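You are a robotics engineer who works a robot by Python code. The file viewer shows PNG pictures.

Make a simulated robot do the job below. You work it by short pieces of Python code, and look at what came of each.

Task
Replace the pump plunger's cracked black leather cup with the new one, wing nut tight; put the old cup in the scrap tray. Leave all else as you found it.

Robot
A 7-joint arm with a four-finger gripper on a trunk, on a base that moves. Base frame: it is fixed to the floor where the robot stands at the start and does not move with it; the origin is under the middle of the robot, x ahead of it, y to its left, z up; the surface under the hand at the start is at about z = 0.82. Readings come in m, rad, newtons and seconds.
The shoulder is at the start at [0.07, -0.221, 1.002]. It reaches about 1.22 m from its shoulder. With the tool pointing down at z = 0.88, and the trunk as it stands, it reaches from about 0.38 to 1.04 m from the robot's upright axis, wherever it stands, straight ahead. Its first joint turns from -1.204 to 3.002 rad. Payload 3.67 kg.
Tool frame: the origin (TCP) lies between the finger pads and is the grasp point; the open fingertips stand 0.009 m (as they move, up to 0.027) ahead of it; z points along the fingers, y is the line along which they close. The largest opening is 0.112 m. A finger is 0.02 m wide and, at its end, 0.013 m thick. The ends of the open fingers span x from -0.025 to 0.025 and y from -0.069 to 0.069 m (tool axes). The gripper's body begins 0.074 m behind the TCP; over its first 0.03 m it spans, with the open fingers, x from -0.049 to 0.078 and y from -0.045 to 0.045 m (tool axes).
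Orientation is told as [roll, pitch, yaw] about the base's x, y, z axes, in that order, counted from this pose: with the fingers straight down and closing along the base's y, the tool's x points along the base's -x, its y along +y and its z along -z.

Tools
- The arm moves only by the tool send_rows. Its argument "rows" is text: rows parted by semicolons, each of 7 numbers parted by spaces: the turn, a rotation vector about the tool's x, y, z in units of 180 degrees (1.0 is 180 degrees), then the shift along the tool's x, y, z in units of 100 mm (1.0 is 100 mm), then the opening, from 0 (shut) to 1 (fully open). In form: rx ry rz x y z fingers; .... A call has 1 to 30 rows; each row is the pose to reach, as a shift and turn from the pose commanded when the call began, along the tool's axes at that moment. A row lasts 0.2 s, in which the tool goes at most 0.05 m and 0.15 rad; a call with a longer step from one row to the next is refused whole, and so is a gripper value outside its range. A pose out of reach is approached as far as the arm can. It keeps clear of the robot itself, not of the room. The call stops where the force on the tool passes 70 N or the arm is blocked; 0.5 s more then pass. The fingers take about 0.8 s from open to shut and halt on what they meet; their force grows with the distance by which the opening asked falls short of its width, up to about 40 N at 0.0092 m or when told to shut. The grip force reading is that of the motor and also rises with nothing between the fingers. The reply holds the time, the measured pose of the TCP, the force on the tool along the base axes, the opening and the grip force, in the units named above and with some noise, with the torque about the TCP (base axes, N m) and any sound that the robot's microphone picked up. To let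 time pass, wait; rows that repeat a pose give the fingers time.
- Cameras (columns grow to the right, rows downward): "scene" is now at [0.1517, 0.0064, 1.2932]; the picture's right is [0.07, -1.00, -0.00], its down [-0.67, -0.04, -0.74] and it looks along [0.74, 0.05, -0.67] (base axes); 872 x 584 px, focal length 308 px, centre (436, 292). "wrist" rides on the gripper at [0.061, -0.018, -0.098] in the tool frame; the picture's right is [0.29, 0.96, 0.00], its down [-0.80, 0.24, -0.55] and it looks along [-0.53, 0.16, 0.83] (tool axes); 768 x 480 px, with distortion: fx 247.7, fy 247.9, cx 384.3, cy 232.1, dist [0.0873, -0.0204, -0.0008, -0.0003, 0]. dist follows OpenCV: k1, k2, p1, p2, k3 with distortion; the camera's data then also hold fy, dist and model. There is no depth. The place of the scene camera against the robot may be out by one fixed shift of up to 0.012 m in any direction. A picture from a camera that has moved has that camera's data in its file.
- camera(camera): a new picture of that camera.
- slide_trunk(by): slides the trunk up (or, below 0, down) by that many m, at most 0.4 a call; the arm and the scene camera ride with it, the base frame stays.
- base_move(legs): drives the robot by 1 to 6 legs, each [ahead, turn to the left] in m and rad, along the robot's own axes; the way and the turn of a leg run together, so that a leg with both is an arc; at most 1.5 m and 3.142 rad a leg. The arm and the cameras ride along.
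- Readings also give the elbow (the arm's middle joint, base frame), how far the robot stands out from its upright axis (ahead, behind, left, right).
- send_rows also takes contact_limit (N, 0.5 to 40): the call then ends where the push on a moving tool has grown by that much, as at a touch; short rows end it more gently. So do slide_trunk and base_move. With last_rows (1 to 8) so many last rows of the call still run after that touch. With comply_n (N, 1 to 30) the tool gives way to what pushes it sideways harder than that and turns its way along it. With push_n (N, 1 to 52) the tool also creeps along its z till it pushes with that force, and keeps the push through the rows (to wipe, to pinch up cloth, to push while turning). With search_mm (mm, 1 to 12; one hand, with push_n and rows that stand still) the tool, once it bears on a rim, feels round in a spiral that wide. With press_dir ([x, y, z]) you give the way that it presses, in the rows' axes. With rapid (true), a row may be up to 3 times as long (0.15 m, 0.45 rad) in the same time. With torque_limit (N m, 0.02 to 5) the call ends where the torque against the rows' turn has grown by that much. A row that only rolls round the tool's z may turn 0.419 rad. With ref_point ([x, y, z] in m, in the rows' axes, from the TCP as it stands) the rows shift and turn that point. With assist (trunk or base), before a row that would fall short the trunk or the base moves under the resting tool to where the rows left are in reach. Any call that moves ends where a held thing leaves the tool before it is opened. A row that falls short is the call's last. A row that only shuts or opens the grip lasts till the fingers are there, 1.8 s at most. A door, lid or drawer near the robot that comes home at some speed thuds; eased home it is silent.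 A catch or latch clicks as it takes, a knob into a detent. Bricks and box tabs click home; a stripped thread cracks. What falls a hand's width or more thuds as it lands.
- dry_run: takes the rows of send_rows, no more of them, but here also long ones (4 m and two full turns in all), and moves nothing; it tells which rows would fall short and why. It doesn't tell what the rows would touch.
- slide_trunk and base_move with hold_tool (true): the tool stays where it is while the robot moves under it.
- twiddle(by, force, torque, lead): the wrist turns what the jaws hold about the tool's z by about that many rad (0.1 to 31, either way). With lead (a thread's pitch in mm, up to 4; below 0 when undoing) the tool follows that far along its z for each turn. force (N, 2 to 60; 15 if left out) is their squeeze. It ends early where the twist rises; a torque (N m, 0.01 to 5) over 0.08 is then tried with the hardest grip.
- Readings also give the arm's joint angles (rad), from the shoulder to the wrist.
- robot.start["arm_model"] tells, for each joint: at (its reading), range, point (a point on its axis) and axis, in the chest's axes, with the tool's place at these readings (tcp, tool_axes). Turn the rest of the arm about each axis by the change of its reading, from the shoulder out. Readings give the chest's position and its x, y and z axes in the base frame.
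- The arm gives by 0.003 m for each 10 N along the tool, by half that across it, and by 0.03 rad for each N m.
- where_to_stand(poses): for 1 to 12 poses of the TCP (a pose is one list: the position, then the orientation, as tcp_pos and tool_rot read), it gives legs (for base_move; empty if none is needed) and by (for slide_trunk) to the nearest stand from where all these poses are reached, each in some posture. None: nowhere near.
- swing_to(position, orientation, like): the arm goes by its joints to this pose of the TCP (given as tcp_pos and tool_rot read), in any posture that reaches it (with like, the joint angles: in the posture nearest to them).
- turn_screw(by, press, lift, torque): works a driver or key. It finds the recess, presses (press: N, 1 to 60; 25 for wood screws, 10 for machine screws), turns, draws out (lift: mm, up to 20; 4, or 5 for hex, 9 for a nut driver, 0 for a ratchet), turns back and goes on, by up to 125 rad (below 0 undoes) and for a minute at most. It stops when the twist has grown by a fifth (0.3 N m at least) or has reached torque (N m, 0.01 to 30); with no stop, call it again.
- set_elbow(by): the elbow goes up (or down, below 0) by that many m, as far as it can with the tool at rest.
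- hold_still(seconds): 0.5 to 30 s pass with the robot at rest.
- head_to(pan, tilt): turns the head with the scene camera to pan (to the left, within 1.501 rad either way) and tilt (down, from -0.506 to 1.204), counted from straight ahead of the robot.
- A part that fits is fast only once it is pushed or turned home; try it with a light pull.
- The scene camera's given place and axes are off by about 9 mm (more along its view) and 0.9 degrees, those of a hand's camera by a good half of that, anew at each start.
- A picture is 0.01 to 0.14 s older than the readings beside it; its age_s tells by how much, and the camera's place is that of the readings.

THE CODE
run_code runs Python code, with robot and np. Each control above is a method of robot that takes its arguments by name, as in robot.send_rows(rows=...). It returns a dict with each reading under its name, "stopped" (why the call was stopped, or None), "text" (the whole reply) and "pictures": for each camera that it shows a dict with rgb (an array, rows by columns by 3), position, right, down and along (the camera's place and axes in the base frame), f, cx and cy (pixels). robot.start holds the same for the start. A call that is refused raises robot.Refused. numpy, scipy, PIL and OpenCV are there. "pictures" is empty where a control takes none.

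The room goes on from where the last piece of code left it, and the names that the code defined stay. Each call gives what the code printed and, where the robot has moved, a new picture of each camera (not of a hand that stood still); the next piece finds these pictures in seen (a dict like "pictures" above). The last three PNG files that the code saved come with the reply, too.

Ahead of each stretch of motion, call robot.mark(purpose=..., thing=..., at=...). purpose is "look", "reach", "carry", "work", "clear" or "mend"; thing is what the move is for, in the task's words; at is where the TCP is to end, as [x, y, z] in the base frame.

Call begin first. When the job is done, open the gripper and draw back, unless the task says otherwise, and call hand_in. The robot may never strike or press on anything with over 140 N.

Request:
begin()

```text
The code runs in /workdir/runs/start0.
clock: 0.0
tcp_pos: [0.656, -0.2305, 1.144]
tool_rot: [-0.001, 0.001, 0.001]
contact_force: [0.4, 0.2, 0.1]
torque: [0.01, 0.03, 0.0]
opening: 0.112
gripper_force: 0.1
joint angles: [2.946, -0.208, -0.206, 1.775, 0.257, -1.223, -0.257]
elbow: [0.2041, -0.1223, 1.4966]
trunk travel left (down, up): [-0.45, 0.39]
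robot x, y, heading: [-0.0008, 0.0009, -0.001]
stands out: [0.711, 0.28, 0.3, 0.308]
chest position: [-0.0002, -0.0017, 1.0023]
chest axes: [[1.0, 0.0, -0.0001], [0.0, 1.0, 0.0002], [0.0001, -0.0002, 1.0]]
head pan, tilt: [0.066, 0.738]
at 0 s; pictures: scene, wrist
```

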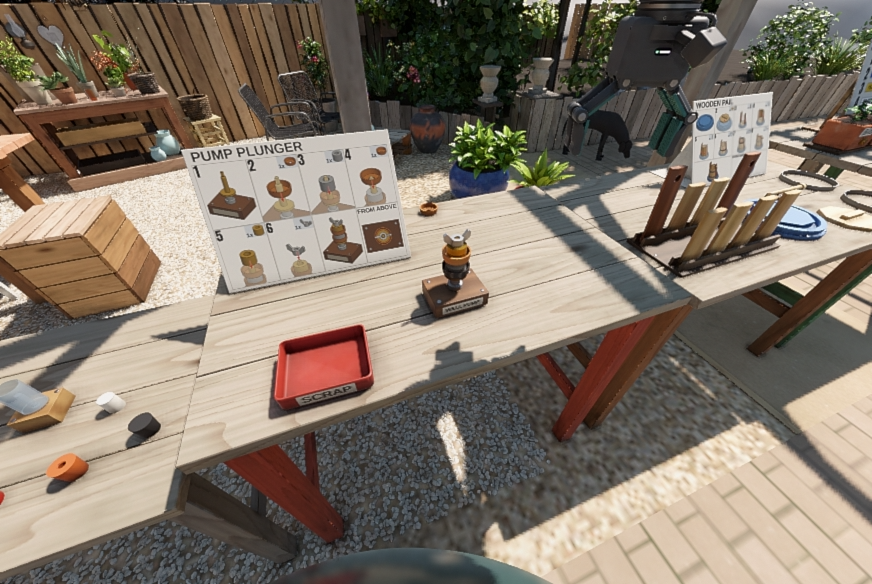

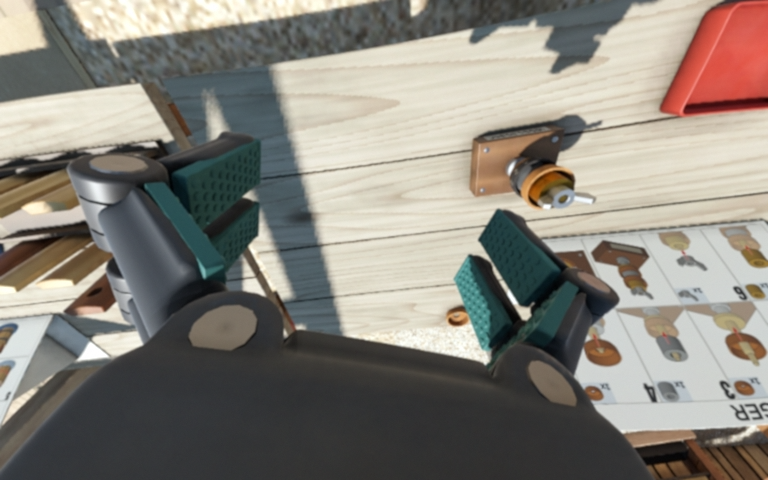

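```python
from PIL import Image
import cv2, json
print({k:(v if k not in('pictures','text') else None) for k,v in robot.start.items()})
P=robot.start['pictures']
for k in P: print(k,{a:b for a,b in P[k].items() if a!='rgb'})
def crop(pic,x0,y0,x1,y1,s,name):
    im=Image.fromarray(pic['rgb'][y0:y1,x0:x1]).resize((int((x1-x0)*s),int((y1-y0)*s)),Image.LANCZOS); im.save(name)
crop(P['scene'],175,120,425,300,5,'a.png')
crop(P['scene'],400,190,510,330,7,'b.png')
crop(P['wrist'],440,100,768,440,3.5,'c.png')
```

```text
{'stopped': None, 'text': None, 'clock': 0.0, 'tcp_pos': [0.656, -0.2305, 1.144], 'tool_rot': [-0.001, 0.001, 0.001], 'contact_force': [0.4, 0.2, 0.1], 'torque': [0.01, 0.03, 0.0], 'opening': 0.112, 'gripper_force': 0.1, 'joint angles': [2.946, -0.208, -0.206, 1.775, 0.257, -1.223, -0.257], 'elbow': [0.2041, -0.1223, 1.4966], 'trunk travel left (down, up)': [-0.45, 0.39], 'robot x, y, heading': [-0.0008, 0.0009, -0.001], 'stands out': [0.711, 0.28, 0.3, 0.308], 'chest position': [-0.0002, -0.0017, 1.0023], 'chest axes': [[1.0, 0.0, -0.0001], [0.0, 1.0, 0.0002], [0.0001, -0.0002, 1.0]], 'head pan, tilt': [0.066, 0.738], 'pictures': None, 'arm_model': {'at': [2.94646, -0.20857, -0.2063, 1.77517, 0.25604, -1.22365, -0.25587], 'range': [[-1.15192, 2.96706], [-0.40143, 2.56563], [-2.56563, 2.56563], [0.03491, 2.51327], [-2.86234, 2.86234], [-2.00713, 2.00713], [-3.00197, 3.00197]], 'point': [[0.0699, -0.1359, 0.0001], [0.0699, -0.2213, 0.0001], [0.0994, -0.1889, 0.1499], [0.2038, -0.1208, 0.4938], [0.3576, -0.1515, 0.4749], [0.6545, -0.2293, 0.364], [0.6546, -0.2293, 0.309]], 'axis': [[0.0, -1.0, 0.0002], [0.9811, 0.0, -0.1937], [0.1895, 0.2073, 0.9597], [0.1617, 0.9575, -0.2387], [0.9099, -0.2383, -0.3397], [-0.2532, -0.9674, 0.0005], [0.0004, -0.0006, -1.0]], 'slides':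 [False, False, False, False, False, False, False], 'tcp': [0.6546, -0.2294, 0.1425], 'tool_axes': [[-1.0, 0.0002, -0.0004], [0.0002, 1.0, -0.0006], [0.0004, -0.0006, -1.0]]}}
scene {'position': array([0.1517, 0.0064, 1.2932]), 'right': array([ 6.630e-02, -9.978e-01, -2.000e-04]), 'down': array([-0.6712, -0.0444, -0.74  ]), 'along': array([ 0.7383,  0.0492, -0.6727]), 'f': 308.2, 'cx': 436.0, 'cy': 292.0, 'age_s': 0.032}
wrist {'position': array([ 0.5929, -0.2478,  1.2416]), 'right': array([-2.888e-01,  9.573e-01, -2.000e-04]), 'down': array([0.7972, 0.2406, 0.5537]), 'along': array([ 0.5301,  0.1598, -0.8328]), 'f': 247.7, 'cx': 384.3, 'cy': 232.1, 'fy': 247.9, 'dist': array([ 0.0873, -0.0204, -0.0008, -0.0003,  0.    ]), 'model': 'radial', 'age_s': 0.028}
at 0 s; pictures: a.png, b.png, c.png
```

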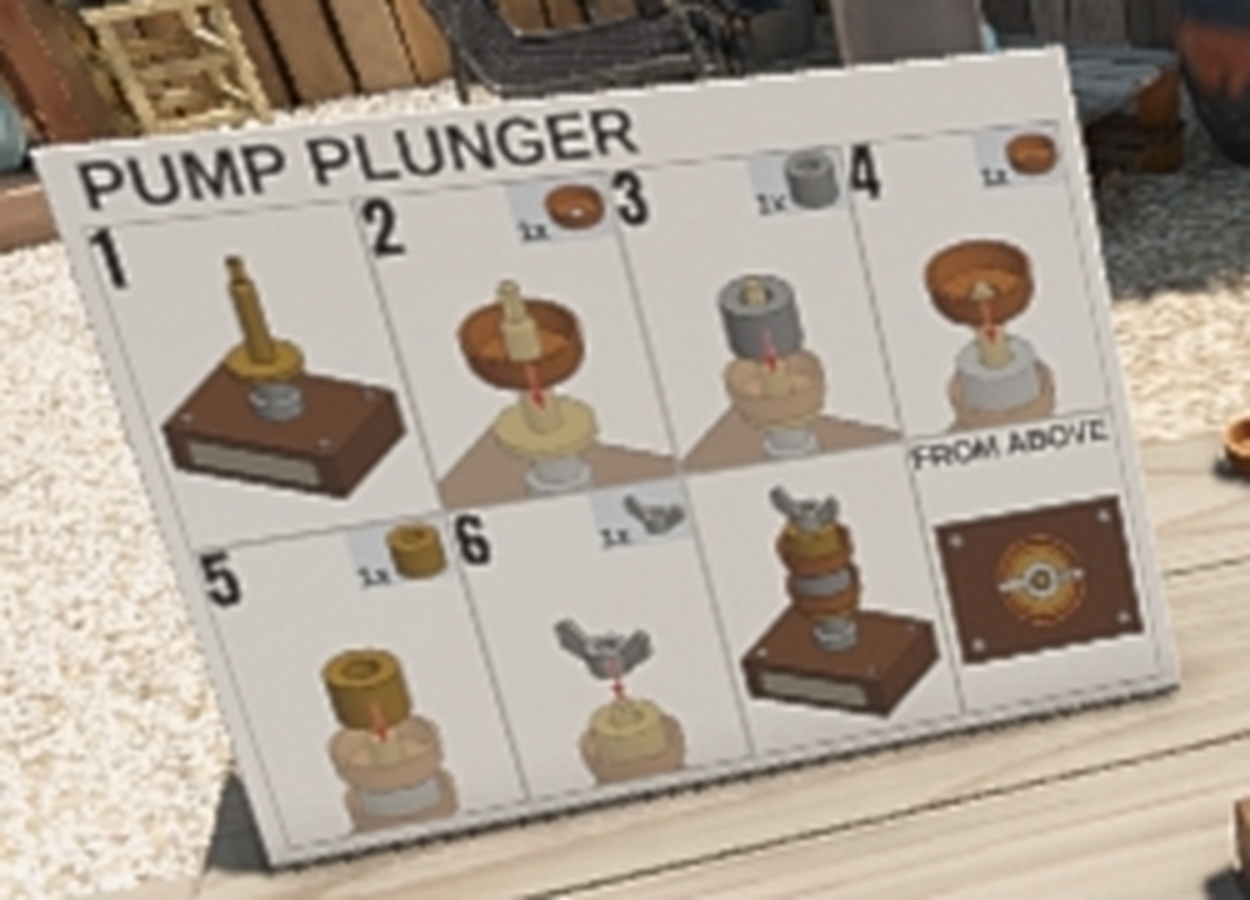

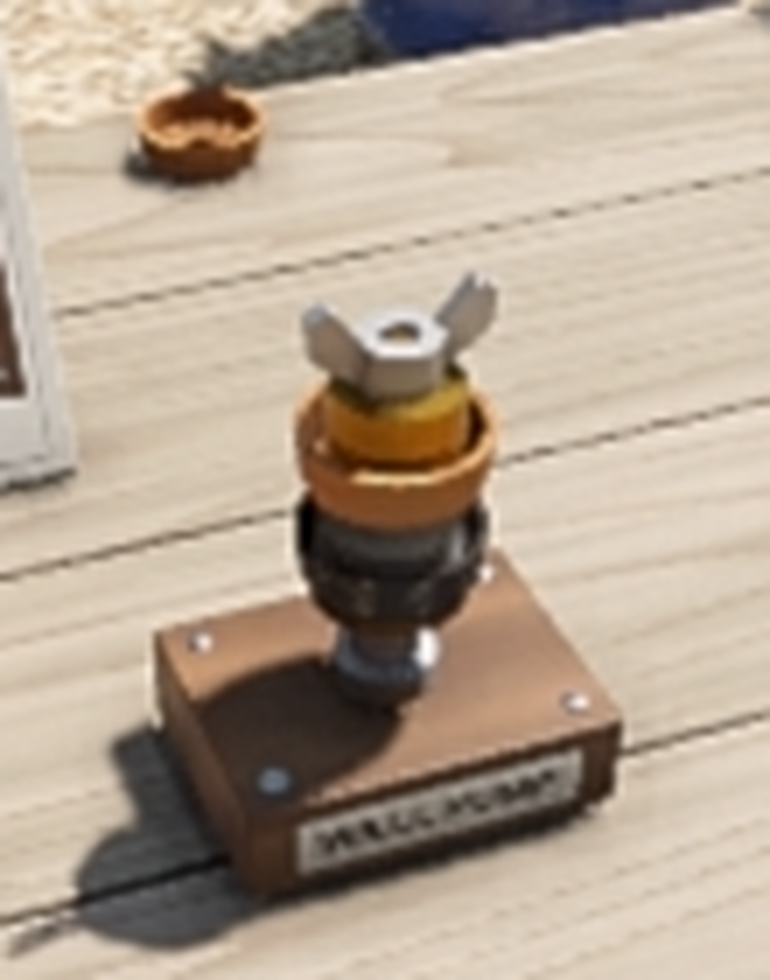

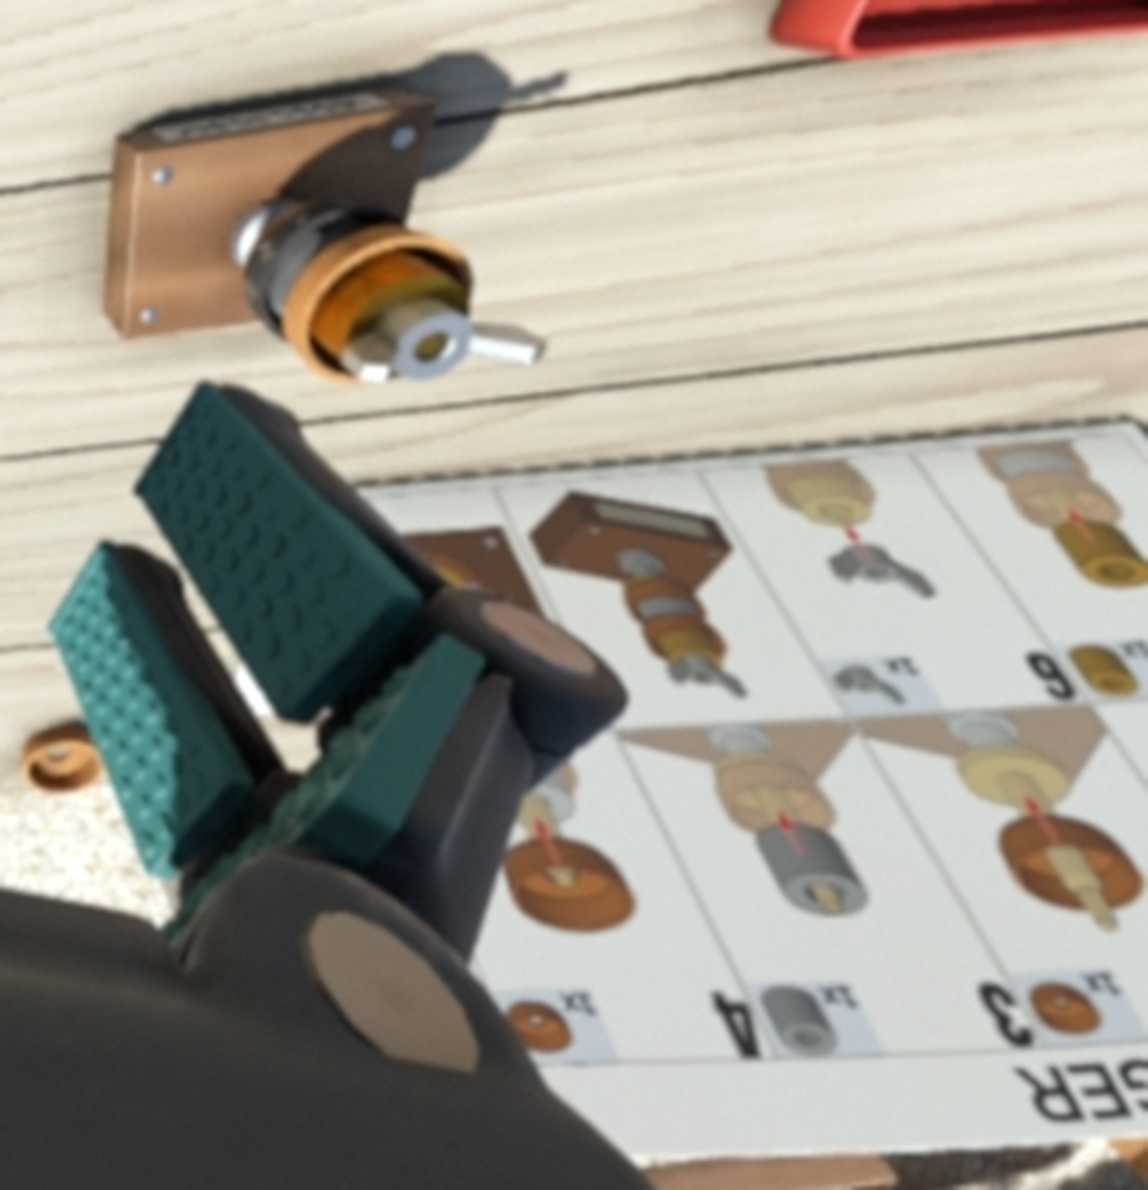

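```python
from scipy.spatial.transform import Rotation as Rot
def ray(p,u,v):
    if 'dist' in p:
        K=np.array([[p['f'],0,p['cx']],[0,p['fy'],p['cy']],[0,0,1]])
        x,y=cv2.undistortPointsIter(np.array([[[u,v]]],float),K,np.array(p['dist']),None,None,(3,100,1e-10))[0,0]
    else: x,y=(u-p['cx'])/p['f'],(v-p['cy'])/p['f']
    d=p['right']*x+p['down']*y+p['along']; return np.array(p['position']),d/np.linalg.norm(d)
def onz(p,u,v,z):
    o,d=ray(p,u,v); return o+d*(z-o[2])/d[2]
def proj(p,X):
    X=np.atleast_2d(X)-p['position']; c=np.c_[X@p['right'],X@p['down'],X@p['along']]
    if 'dist' in p:
        K=np.array([[p['f'],0,p['cx']],[0,p['fy'],p['cy']],[0,0,1]])
        return cv2.projectPoints(c,np.zeros(3),np.zeros(3),K,np.array(p['dist']))[0][:,0]
    return np.c_[p['cx']+p['f']*c[:,0]/c[:,2],p['cy']+p['f']*c[:,1]/c[:,2]]
def tri(*obs):
    A=np.zeros((3,3));b=np.zeros(3);rs=[ray(*o) for o in obs]
    for o,d in rs:
        M=np.eye(3)-np.outer(d,d);A+=M;b+=M@o
    X=np.linalg.solve(A,b); return X,[round(float(np.linalg.norm(np.cross(X-o,d))),4) for o,d in rs]
np.set_printoptions(precision=4,suppress=True,linewidth=160)
S0,W0=P['scene'],P['wrist']
sb=lambda x,y:(S0,400+x/7-.5,190+y/7-.5)
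wc=lambda x,y:(W0,440+x/3.5-.5,100+y/3.5-.5)
print('nut top',tri(sb(398,333),wc(434,344)))
print('screw near right',tri(sb(574,702),wc(163,176)))
print('screw near left',tri(sb(274,780),wc(403,137)))
print('screw far right',tri(sb(487,572),wc(148,317)))
print('wing left',tri(sb(315,316),wc(538,347)))
print('wing right',tri(sb(480,280),wc(373,374)))
print('cup',tri(sb(201,120),wc(65,762)))
for n,(u,v) in dict(t1=(277,343),t2=(364,324),t3=(374,376),t4=(276,403)).items(): print(n,onz(S0,u,v,0.85))
for n,(u,v) in dict(ch1=(230,293),ch2=(410,257),e1=(178,466),e2=(690,298),e3=(545,186),e4=(215,296),cup=(428.5,212)).items(): print(n,onz(S0,u,v,0.82))
```

```text
nut top (array([ 0.663 , -0.0019,  0.968 ]), [0.0049, 0.0049])
screw near right (array([ 0.6555, -0.0616,  0.844 ]), [0.0031, 0.0031])
screw near left (array([0.6149, 0.0289, 0.8423]), [0.0041, 0.0041])
screw far right (array([ 0.7166, -0.0349,  0.8457]), [0.0028, 0.0028])
wing left (array([0.6527, 0.0207, 0.9784]), [0.0052, 0.0052])
wing right (array([ 0.6746, -0.0235,  0.9791]), [0.0044, 0.0044])
cup (array([1.0526, 0.0889, 0.8317]), [0.0048, 0.0048])
t1 [0.4823 0.3167 0.85  ]
t2 [0.5379 0.1706 0.85  ]
t3 [0.4264 0.127  0.85  ]
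t4 [0.3698 0.2665 0.85  ]
ch1 [0.6367 0.5084 0.82  ]
ch2 [0.802  0.1177 0.82  ]
e1 [0.2836 0.3794 0.82  ]
e2 [ 0.6887 -0.5265  0.82  ]
e3 [ 1.2747 -0.3199  0.82  ]
e4 [0.6248 0.5364 0.82  ]
cup [1.0486 0.0901 0.82  ]
at 0 s; pictures: none, as the robot has not moved
```

```python
ch1=onz(S0,230,293,0.82);ch2=onz(S0,410,257,0.82);dd=(ch2-ch1)/np.linalg.norm(ch2-ch1)
o,d=ray(S0,387,129);t=((ch2-o)@dd)/(d@dd);print('chart top right',o+t*d)
o,d=ray(S0,181,149);t=((ch1-o)@dd)/(d@dd);print('chart top left',o+t*d, dd)
for yaw in (0,0.42,0.9):
    print(yaw,robot.where_to_stand(poses=[[1.052,0.089,0.845,0,0,yaw],[1.052,0.089,0.98,0,0,yaw],[0.663,0,0.9,0,0,yaw],[0.663,0,1.05,0,0,yaw],[0.454,0.22,0.87,0,0,yaw]]))
AM=robot.start['arm_model']
def fk(q,full=False):
    R=np.eye(3);t=np.zeros(3);pts=[]
    for i in range(7):
        a=np.array(AM['axis'][i]);a/=np.linalg.norm(a);p=np.array(AM['point'][i])
        pts.append(R@p+t)
        Ri=Rot.from_rotvec(a*(q[i]-AM['at'][i])).as_matrix()
        t=t+R@(p-Ri@p);R=R@Ri
    T=R@np.array(AM['tcp'])+t;A=R@np.array(AM['tool_axes']).T
    return (T,A,pts) if full else (T,A)
pts=np.array(AM['point']);print(np.linalg.norm(pts[3]-pts[1]),np.linalg.norm(pts[5]-pts[3]))
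```

```text
chart top right [0.9341 0.1735 1.0899]
chart top left [0.774  0.5664 1.0873] [ 0.3896 -0.921  -0.    ]
0 {'stopped': None, 'text': 'legs: [[0.225, 0.0], [0.0, 0.262]]\nby: 0.0', 'legs': [[0.225, 0.0], [0.0, 0.262]], 'by': 0.0, 'pictures': {}}
0.42 {'stopped': None, 'text': 'legs: [[0.225, 0.0], [0.0, 0.262]]\nby: 0.0', 'legs': [[0.225, 0.0], [0.0, 0.262]], 'by': 0.0, 'pictures': {}}
0.9 {'stopped': None, 'text': 'legs: [[0.225, 0.0], [0.0, 0.262]]\nby: 0.0', 'legs': [[0.225, 0.0], [0.0, 0.262]], 'by': 0.0, 'pictures': {}}
0.521314828102942 0.48140500620579346
at 0 s; pictures: scene, wrist
```

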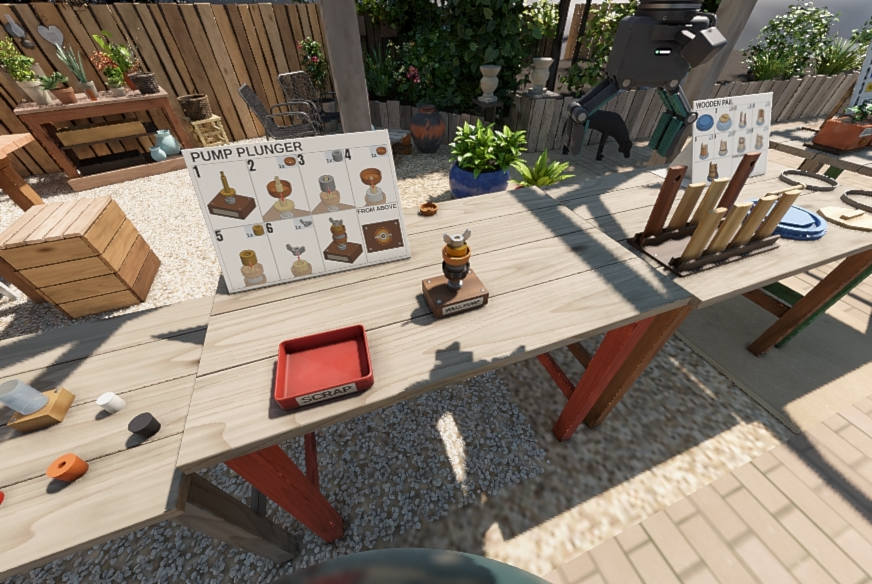

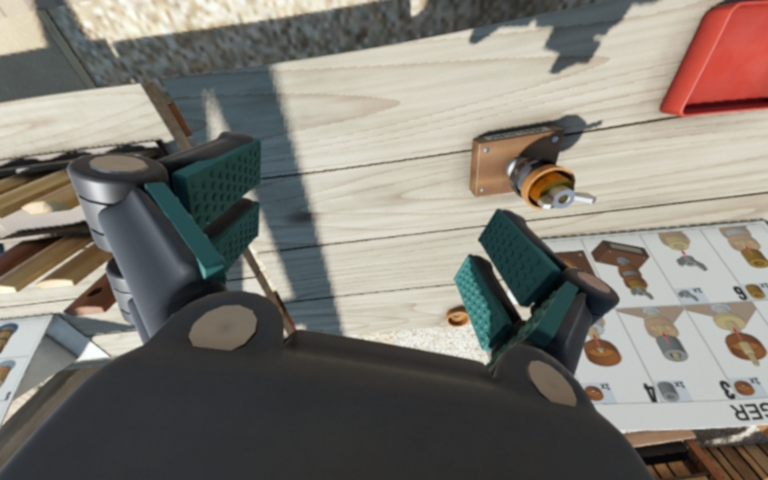

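```python
R0=np.diag([-1.,1,-1])
def Rtool(rpy): return Rot.from_euler('xyz',rpy).as_matrix()@R0
def snap(cam='wrist',n=4):
    rs=[robot.camera(camera=cam) for _ in range(n)]
    p=dict(rs[-1]['pictures'][cam]);p['rgb']=np.mean([r['pictures'][cam]['rgb'].astype(float) for r in rs],0).round().astype(np.uint8)
    for k in('position','right','down','along'):p[k]=np.mean([r['pictures'][cam][k] for r in rs],0)
    if 'tcp_pos' in rs[-1]:
        p['tcp']=np.mean([r['tcp_pos'] for r in rs],0);p['R']=Rot.from_matrix([Rtool(r['tool_rot']) for r in rs]).mean().as_matrix();p['open']=rs[-1]['opening']
    return p,rs
w,rs=snap()
for r in rs: print({k:v for k,v in r.items() if k in('clock','tcp_pos','tool_rot','contact_force','opening')},r['pictures']['wrist']['position'])
print(rs[-1]['text'])
def grid(pic,x0,y0,x1,y1,s,name,pts=None,step=10):
    im=cv2.resize(pic['rgb'][y0:y1,x0:x1],None,fx=s,fy=s,interpolation=cv2.INTER_CUBIC)
    im=np.ascontiguousarray(im)
    if pts is not None:
        for u,v in pts:
            if np.isfinite(u) and abs(u)<5000 and abs(v)<5000: cv2.circle(im,(int(round((u-x0+.5)*s-.5)),int(round((v-y0+.5)*s-.5))),2,(255,0,0),-1)
    Image.fromarray(im).save(name)
Rt=Rtool(robot.start['tool_rot']);T=np.array(robot.start['tcp_pos'])
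pp=proj(w,[T+Rt@np.array([x,y,0.009]) for y in(-.056,.056) for x in(-.025,-.005,.005,.025)]);print(pp)
grid(w,130,110,290,300,6,'a.png',pp);grid(w,440,190,600,380,6,'b.png',pp)
```

```text
{} [ 0.5929 -0.2478  1.2416]
{} [ 0.5929 -0.2478  1.2416]
{} [ 0.5929 -0.2478  1.2416]
{} [ 0.5929 -0.2478  1.2416]
taken
[[262.2697 235.8777]
 [263.4955 202.2492]
 [264.0511 182.9843]
 [264.9729 137.9334]
 [460.4293 280.9979]
 [477.0209 255.6024]
 [486.4455 241.341 ]
 [508.2144 208.8005]]
at 0 s; pictures: a.png, b.png
```

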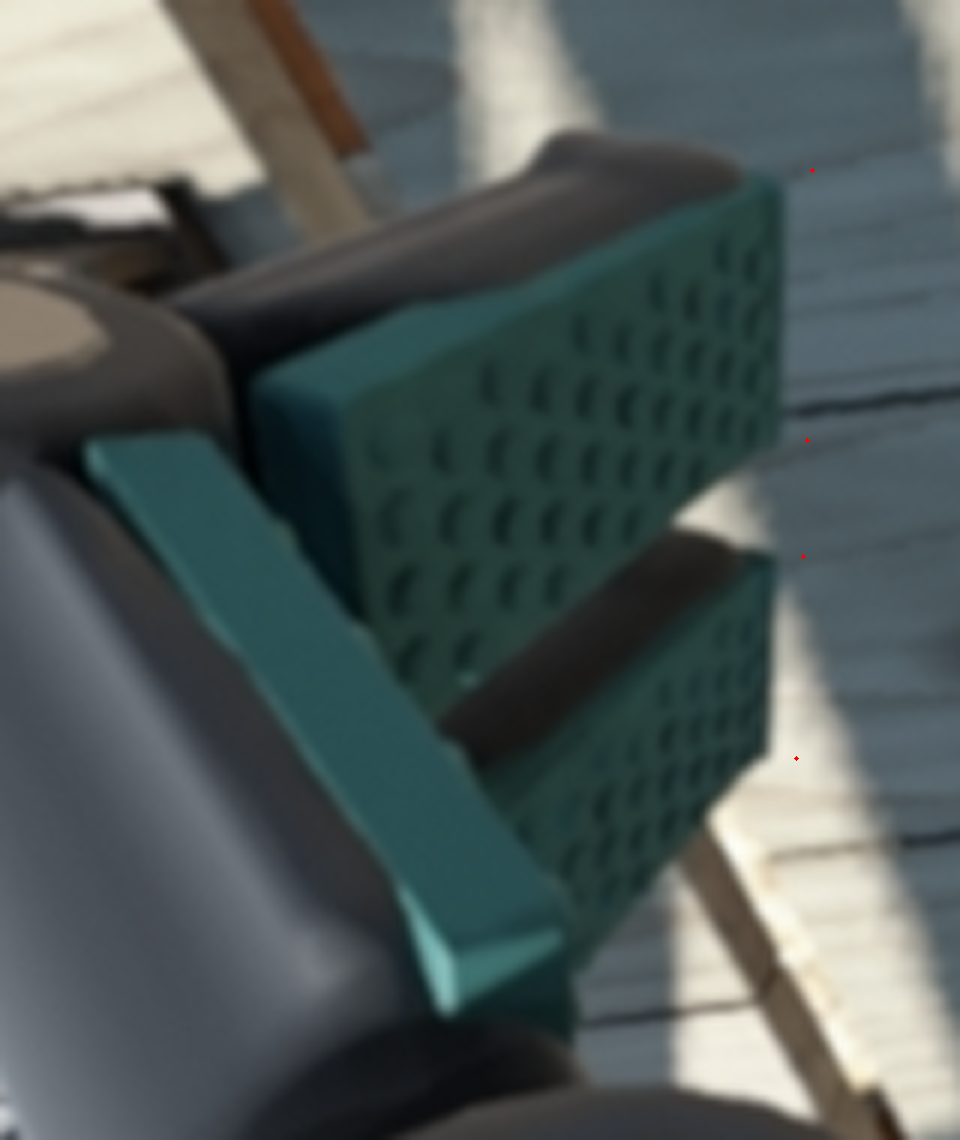

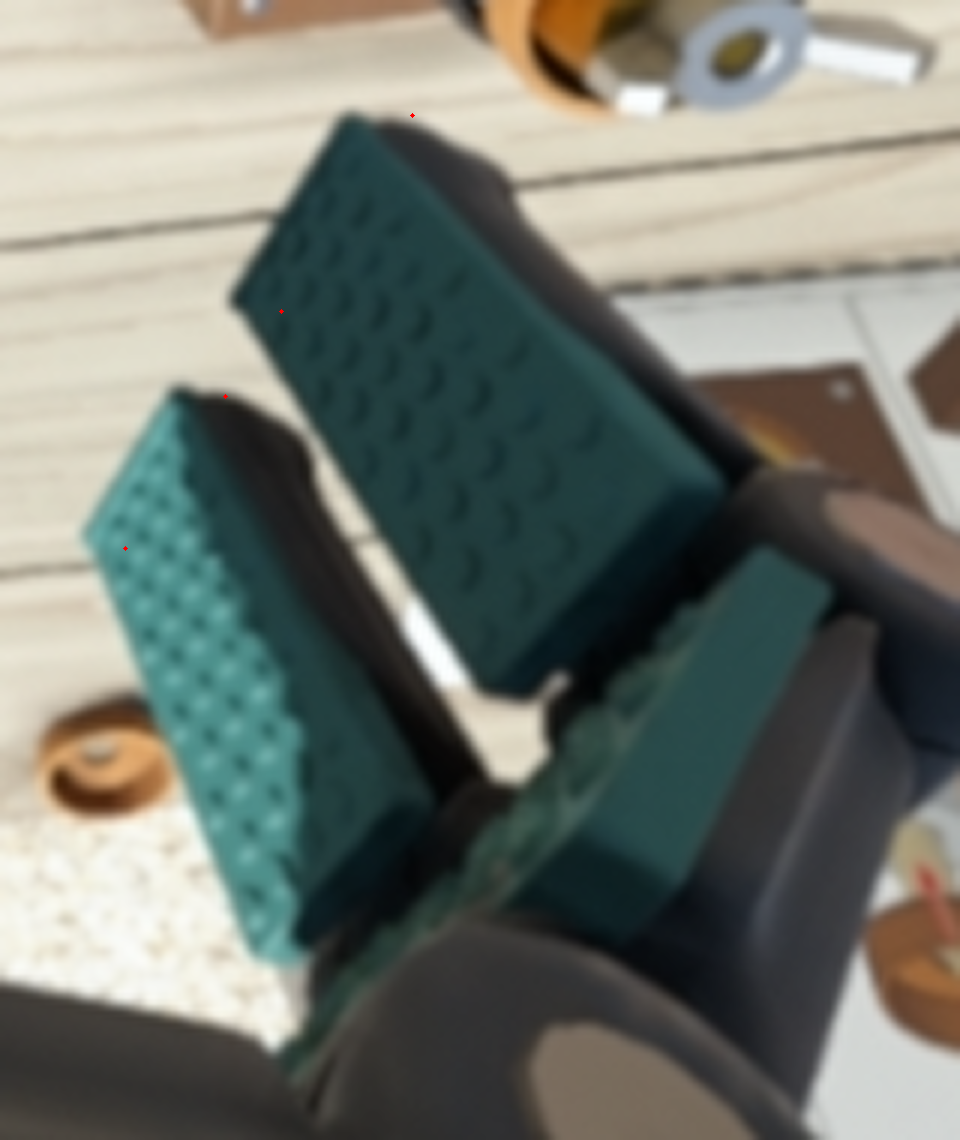

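```python
def show(r,keys=('stopped','clock','tcp_pos','tool_rot','contact_force','torque','opening','gripper_force','joint angles')):
    print({k:r.get(k) for k in keys})
    for l in r['text'].split('\n'):
        if not any(l.startswith(k) for k in('clock','tcp_pos','tool_rot','contact_force','torque:','opening','gripper_force','joint angles','elbow','trunk travel','robot x','stands out','chest','head pan')): print('  >',l)
W0=w;W0['tcp']=T;W0['R']=Rt
robot.mark(purpose='reach',thing='wing nut',at=[0.663,-0.002,0.99])
r=robot.base_move(legs=[[0.05,0.33]]);show(r);print(r['robot x, y, heading'],r['chest position'])
r=robot.head_to(pan=-0.33,tilt=0.70);show(r)
last=r
```

```text
{'stopped': None, 'clock': 1.7, 'tcp_pos': [0.7434, 0.0031, 1.1442], 'tool_rot': [0.0, 0.001, 0.33], 'contact_force': [0.1, 0.3, -0.1], 'torque': [0.02, 0.02, 0.02], 'opening': 0.112, 'gripper_force': 0.2, 'joint angles': [2.946, -0.208, -0.206, 1.773, 0.255, -1.225, -0.255]}
[0.0478, 0.0046, 0.33] [0.0498, 0.0074, 1.001]
{'stopped': None, 'clock': 3.0, 'tcp_pos': [0.7428, 0.0012, 1.1447], 'tool_rot': [0.0, 0.001, 0.329], 'contact_force': [-0.5, 0.0, 0.0], 'torque': [0.0, 0.02, -0.01], 'opening': 0.112, 'gripper_force': 0.1, 'joint angles': [2.946, -0.208, -0.206, 1.775, 0.255, -1.223, -0.255]}
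at 3 s; pictures: scene, wrist
```

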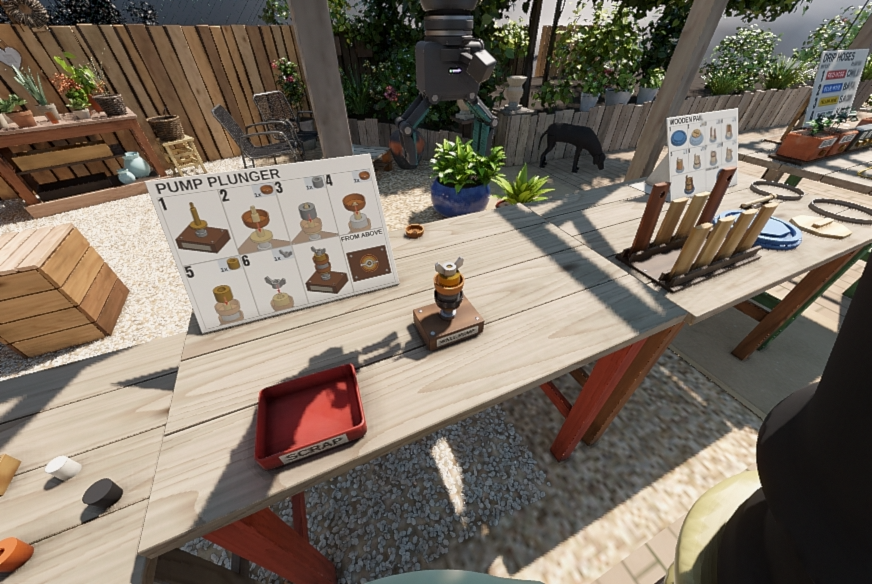

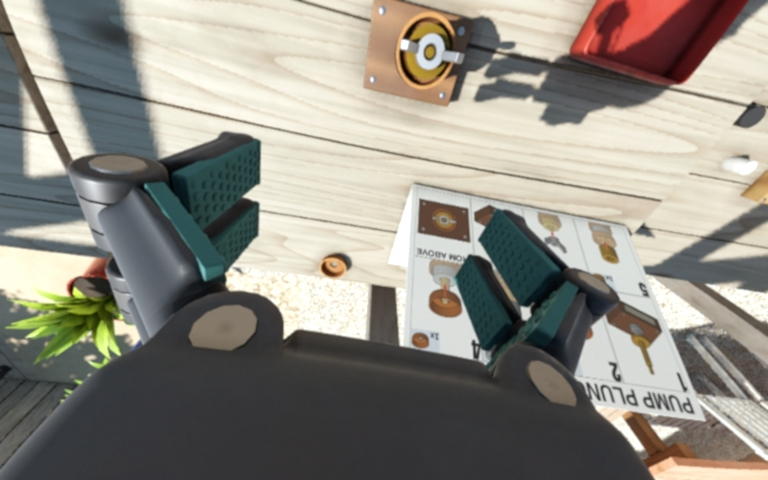

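```python
def camR(p): return np.c_[p['right'],p['down'],p['along']]
W1,rs=snap();S1,_=snap('scene')
for p,r in((W0,robot.start),(W1,last)):
    Rt=Rtool(r['tool_rot']);print(Rt.T@(p['position']-np.array(r['tcp_pos'])));print((Rt.T@camR(p)).T)
    Tq,Aq=fk(r['joint angles']);Cq=np.array(r['chest axes']).T;print('fk',Cq@Tq+r['chest position'],r['tcp_pos'])
print(seen['wrist']['position'],[r['pictures']['wrist']['position'] for r in rs])
grid(W1,350,0,490,120,8,'a.png');grid(S1,400,245,500,360,9,'b.png');grid(W1,300,235,370,295,12,'c.png')
```

```text
[ 0.0632 -0.0173 -0.0975]
[[ 0.2878  0.9576 -0.0005]
 [-0.7969  0.2392 -0.5547]
 [-0.5311  0.1601  0.8321]]
fk [ 0.6547 -0.2309  1.1445] [0.656, -0.2305, 1.144]
[ 0.0611 -0.0183 -0.0969]
[[ 0.2876  0.9577  0.0001]
 [-0.7973  0.2396 -0.554 ]
 [-0.5306  0.1594  0.8325]]
fk [0.7432 0.0011 1.1432] [0.7428, 0.0012, 1.1447]
[ 0.691  -0.0358  1.2417] [array([ 0.691 , -0.0358,  1.2417]), array([ 0.691 , -0.0358,  1.2417]), array([ 0.691 , -0.0358,  1.2417]), array([ 0.691 , -0.0358,  1.2417])]
at 3 s; pictures: a.png, b.png, c.png
```

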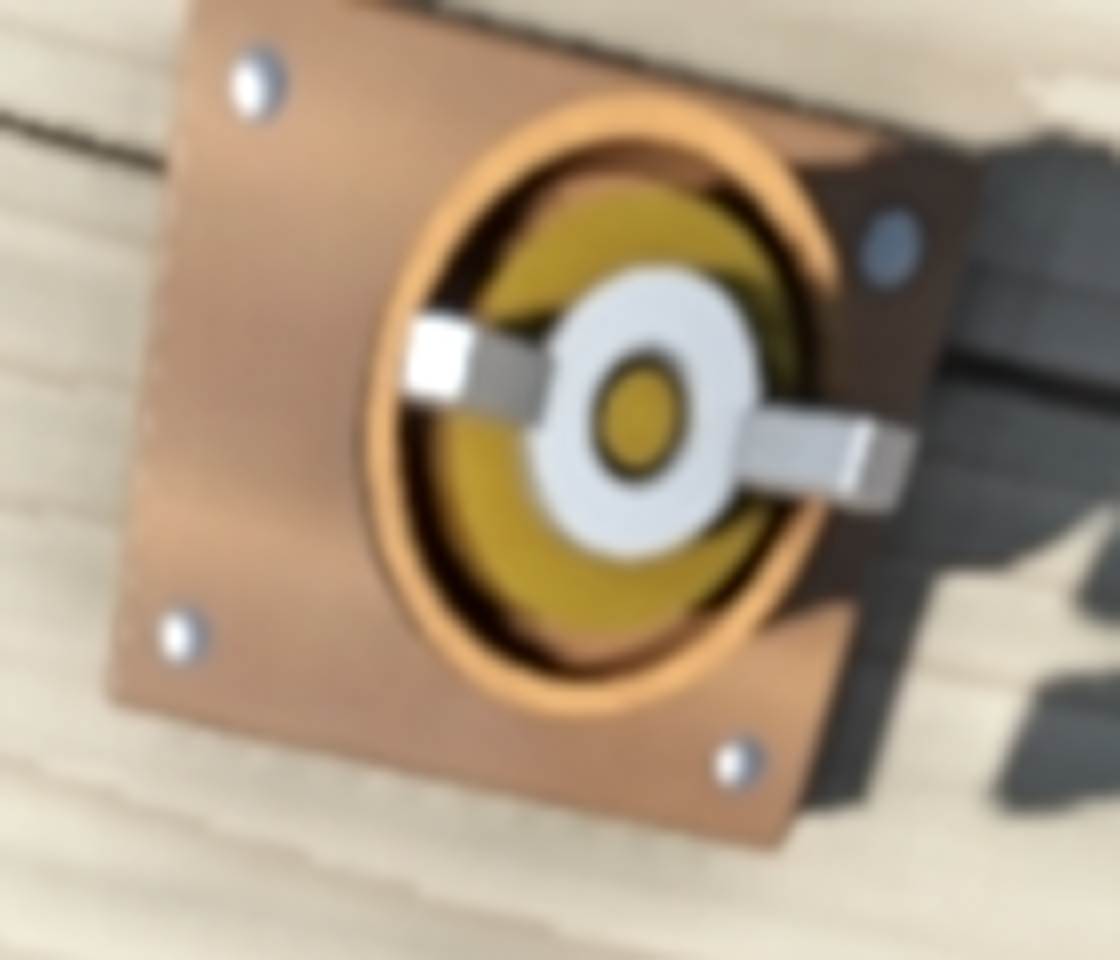

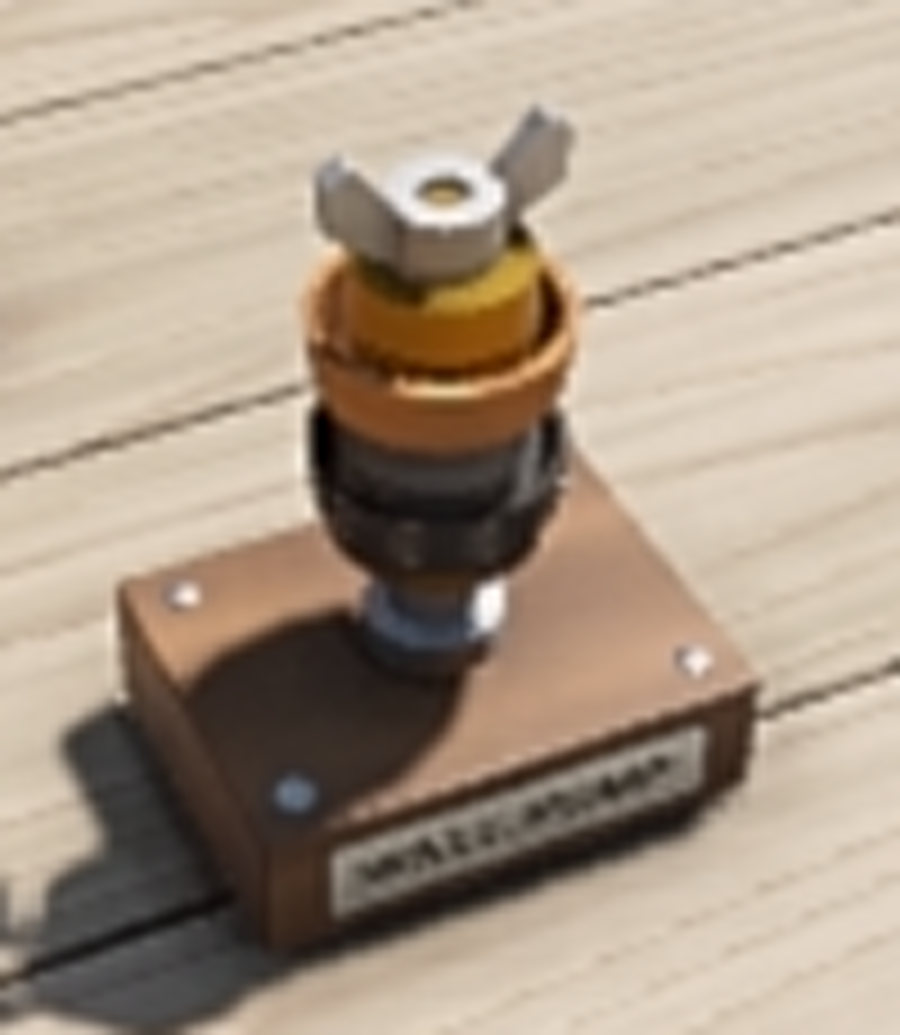

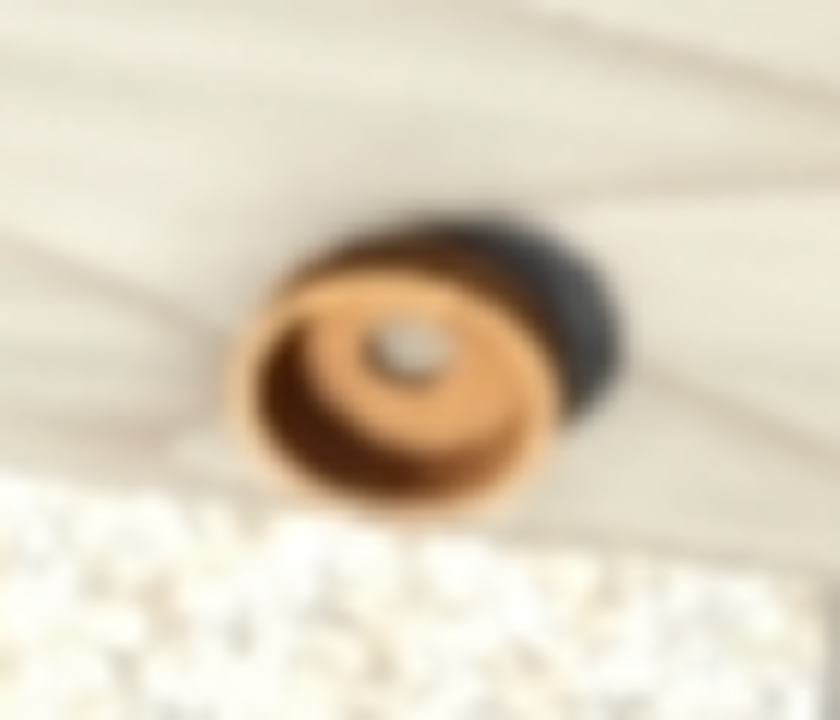

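```python
from scipy.optimize import least_squares
# nominal camera in tool frame
Rc_nom=np.mean([Rtool(r['tool_rot']).T@camR(p) for p,r in((W0,robot.start),(W1,last))],0);u_,_,v_=np.linalg.svd(Rc_nom);Rc_nom=u_@v_
tc_nom=np.array([0.0612,-0.0182,-0.0977])
def toolpose(p):
    u_,_,v_=np.linalg.svd(camR(p));R=(u_@v_)@Rc_nom.T;return np.array(p['position'])-R@tc_nom,R
CAL=np.zeros(6)
def cal(p,c=None):
    c=CAL if c is None else c
    T,R=toolpose(p);Rc=R@Rot.from_rotvec(c[3:]).as_matrix()@Rc_nom
    q=dict(p);q['position']=T+R@(tc_nom+c[:3]);q['right'],q['down'],q['along']=Rc.T;return q
def px(x0,y0,s): return lambda x,y:(x0+(x+.5)/s-.5,y0+(y+.5)/s-.5)
f0=px(440,100,3.5);f1=px(350,0,8);f1c=px(300,235,12)
OBS=[(W0,'nut',f0(434,344)),(W0,'sNR',f0(163,176)),(W0,'sNL',f0(403,137)),(W0,'sFR',f0(148,317)),
(W1,'nut',f1(642,414)),(W1,'sNR',f1(259,85)),(W1,'sNL',f1(891,248)),(W1,'sFR',f1(184,636)),(W1,'sFL',f1(740,763)),
(W0,'cuph',px(440,190,6)(99,751)),(W1,'cuph',f1c(410,350))]
PADS=[((.025,-.056),(259.8,139.5)),((.005,-.056),(259.5,183.7)),((-.005,-.056),(258.7,202)),((-.025,-.056),(257.5,234.8)),
((.025,.056),(497.5,208.3)),((.005,.056),(477.8,239.2)),((-.005,.056),(468.7,254.3)),((-.025,.056),(453.7,278.2))]
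def bundle(verbose=True):
    global CAL,PT
    names=[n for n in dict.fromkeys(o[1] for o in OBS) if sum(o[1]==n for o in OBS)>1]
    X0=[tri(*[(cal(o[0]),*o[2]) for o in OBS if o[1]==n])[0] for n in names]
    def res(x):
        c=x[:6];out=[]
        for p,n,uv in OBS:
            if n in names: i=names.index(n);out+=list((proj(cal(p,c),x[9+3*i:12+3*i])[0]-uv)/0.5)
        T,R=toolpose(W0);q=cal(W0,c)
        for (a,b),uv in PADS: out+=list((proj(q,T+R@np.array([a*(1+x[8]),b+np.sign(b)*x[6],.009+x[7]]))[0]-uv)/0.8)
        out+=list(c[:3]/.004)+list(c[3:]/.007)+[x[6]/.0007,x[7]/.001,x[8]/.02]
        return np.array(out)
    s=least_squares(res,np.r_[CAL,0,0,0,np.ravel(X0)],x_scale=.001);CAL=s.x[:6];PT={n:s.x[9+3*i:12+3*i] for i,n in enumerate(names)}
    sd=np.sqrt(np.diag(np.linalg.inv(s.jac.T@s.jac)))
    if verbose:
        print('cal',CAL,s.x[6:9],'sd',sd[:6],'rms',np.sqrt(np.mean(s.fun**2)),'max',np.abs(s.fun).max())
        for i,n in enumerate(names):print(n,PT[n],sd[9+3*i:12+3*i])
    return s
s=bundle()
q=cal(W1)
a=onz(q,*f1(440,357),PT['nut'][2]+.013);b=onz(q,*f1(880,462),PT['nut'][2]+.013);print(a,b,np.arctan2(*(a-b)[1::-1]))
```

```text
cal [ 0.0035  0.0043 -0.0025  0.0005  0.0046  0.0034] [-0.0001  0.0002 -0.0092] sd [0.0009 0.0006 0.0015 0.0041 0.0057 0.0018] rms 0.44572901293557454 max 1.0675196487090448
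nut [ 0.6565 -0.0048  0.9713] [0.0011 0.0007 0.0021]
sNR [ 0.6484 -0.0627  0.8513] [0.0017 0.0012 0.0026]
sNL [0.6083 0.025  0.8502] [0.0016 0.0012 0.0029]
sFR [ 0.7087 -0.0358  0.8518] [0.0018 0.0012 0.0027]
cuph [1.0461 0.0853 0.8217] [0.0048 0.0023 0.0049]
[ 0.6666 -0.0262  0.9843] [0.6471 0.0167 0.9843] -1.1432730041466532
at 3 s; pictures: none, as the robot has not moved
```

```python
from scipy.interpolate import PchipInterpolator
def Ryaw(y): return Rot.from_euler('z',y).as_matrix()@R0
def yawof(R): return Rot.from_matrix(R@R0).as_euler('xyz')[2]
T_,R_=toolpose(W1)
CMD=dict(p=T_.copy(),R=R_.copy(),yaw=yawof(R_),o=0.112)
LOG=[]
def rows_from(poses):
    out=[]
    for p,y,o in poses:
        rv=Rot.from_matrix(CMD['R'].T@Ryaw(y)).as_rotvec()/np.pi
        sh=CMD['R'].T@(np.array(p)-CMD['p'])/0.1
        out.append(' '.join('%.5f'%v for v in [*rv,*sh,np.clip(o/0.112,0,1)]))
    return '; '.join(out)
def plan(wps,v=0.04,w=0.13,blend=0.03,ramp=2.0,vend=None):
    # wps: (pos,yaw,opening); rounded corners, eased speed
    Q=np.array([[*CMD['p'],CMD['yaw'],CMD['o']]]+[[*p,y,o] for p,y,o in wps],float)
    L=lambda d:max(np.linalg.norm(d[:3])/v,abs(d[3])/w,abs(d[4])/0.03,1e-6)
    pts=[Q[0]]
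    for i in range(1,len(Q)-1):
        a,b=Q[i-1]-Q[i],Q[i+1]-Q[i];bl=blend[i-1] if hasattr(blend,'__len__') else blend
        A=Q[i]+a*min(.5,bl/max(np.linalg.norm(a[:3]),1e-6));B=Q[i]+b*min(.5,bl/max(np.linalg.norm(b[:3]),1e-6))
        for t in np.linspace(0,1,12):pts.append((1-t)**2*A+2*t*(1-t)*Q[i]+t*t*B)
    pts.append(Q[-1]);pts=np.array(pts)
    s=np.r_[0,np.cumsum([L(d) for d in np.diff(pts,axis=0)])];S=s[-1]
    n=int(np.ceil(S+ramp));k=np.arange(n)+.5
    sp=np.minimum(1,np.minimum(k,n-k)/max(ramp,1e-6));sk=np.cumsum(sp)/sp.sum()*S
    Z=np.array([np.interp(sk,s,pts[:,j]) for j in range(5)]).T
    return [(z[:3],z[3],z[4]) for z in Z]
def here(r=None):
    p=robot.camera(camera='wrist')['pictures']['wrist'];return toolpose(p)
def send(poses,quiet=False,**kw):
    global last
    r=robot.send_rows(rows=rows_from(poses),**kw);last=r
    T,R=here()
    p,y,o=poses[-1]
    if r['stopped'] is None: CMD.update(p=np.array(p,float),R=Ryaw(y),yaw=y,o=o)
    else:
        yy=yawof(R);yy+=2*np.pi*np.round((CMD['yaw']/2+y/2-yy)/2/np.pi);CMD.update(p=T,R=R,yaw=yy,o=o)
    LOG.append((r,T,R))
    if not quiet: show(r);print('  true',T,Rot.from_matrix(R@R0).as_euler('xyz'),'err mm',(T-np.array(p))*1000)
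    return r
def go(wps,kw={},**k):
    ps=plan(wps,**k)
    while len(ps)>30:
        r=send(ps[:25],**kw);ps=ps[25:]
        if r['stopped']:return r
    return send(ps,**kw)
AX=PT['nut'][:2].copy();Y0=-1.143
ps=plan([([*AX,1.035],Y0,0.05)]);print(len(ps),robot.dry_run(rows=rows_from(ps))['text'])
robot.mark(purpose='reach',thing='wing nut',at=[*AX,0.985])
r=send(ps)
W2,_=snap();grid(W2,280,60,500,290,5,'a.png')
```

```text
14 would fall short: row 4, 5, 6, 7, 8, 9, 10, 11, 12, 13, 14 (row 4: the arm would meet the robot's body; short by 0.014 m and 0.157 rad; another posture of the arm reaches the last pose; with assist the robot looks for a place from which the rows are in reach)
{'stopped': None, 'clock': 4.3, 'tcp_pos': [0.7304, 0.0026, 1.1277], 'tool_rot': [0.002, 0.001, 0.116], 'contact_force': [-0.2, 0.0, -0.4], 'torque': [0.01, -0.03, -0.03], 'opening': 0.0968, 'gripper_force': 0.1, 'joint angles': [2.958, -0.223, -0.206, 1.826, 0.276, -1.19, -0.059]}
  > out of reach, approached as far as the arm can: row 4 (row 4: the arm would meet the robot's body; short by 0.014 m and 0.157 rad)
  > joints allow a turn about the tool's z of: [0.0, -2.967]
  true [0.7302 0.001  1.1285] [0.0029 0.0015 0.1152] err mm [73.6814  5.8063 93.4636]
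at 4 s; pictures: scene, wrist, a.png
```

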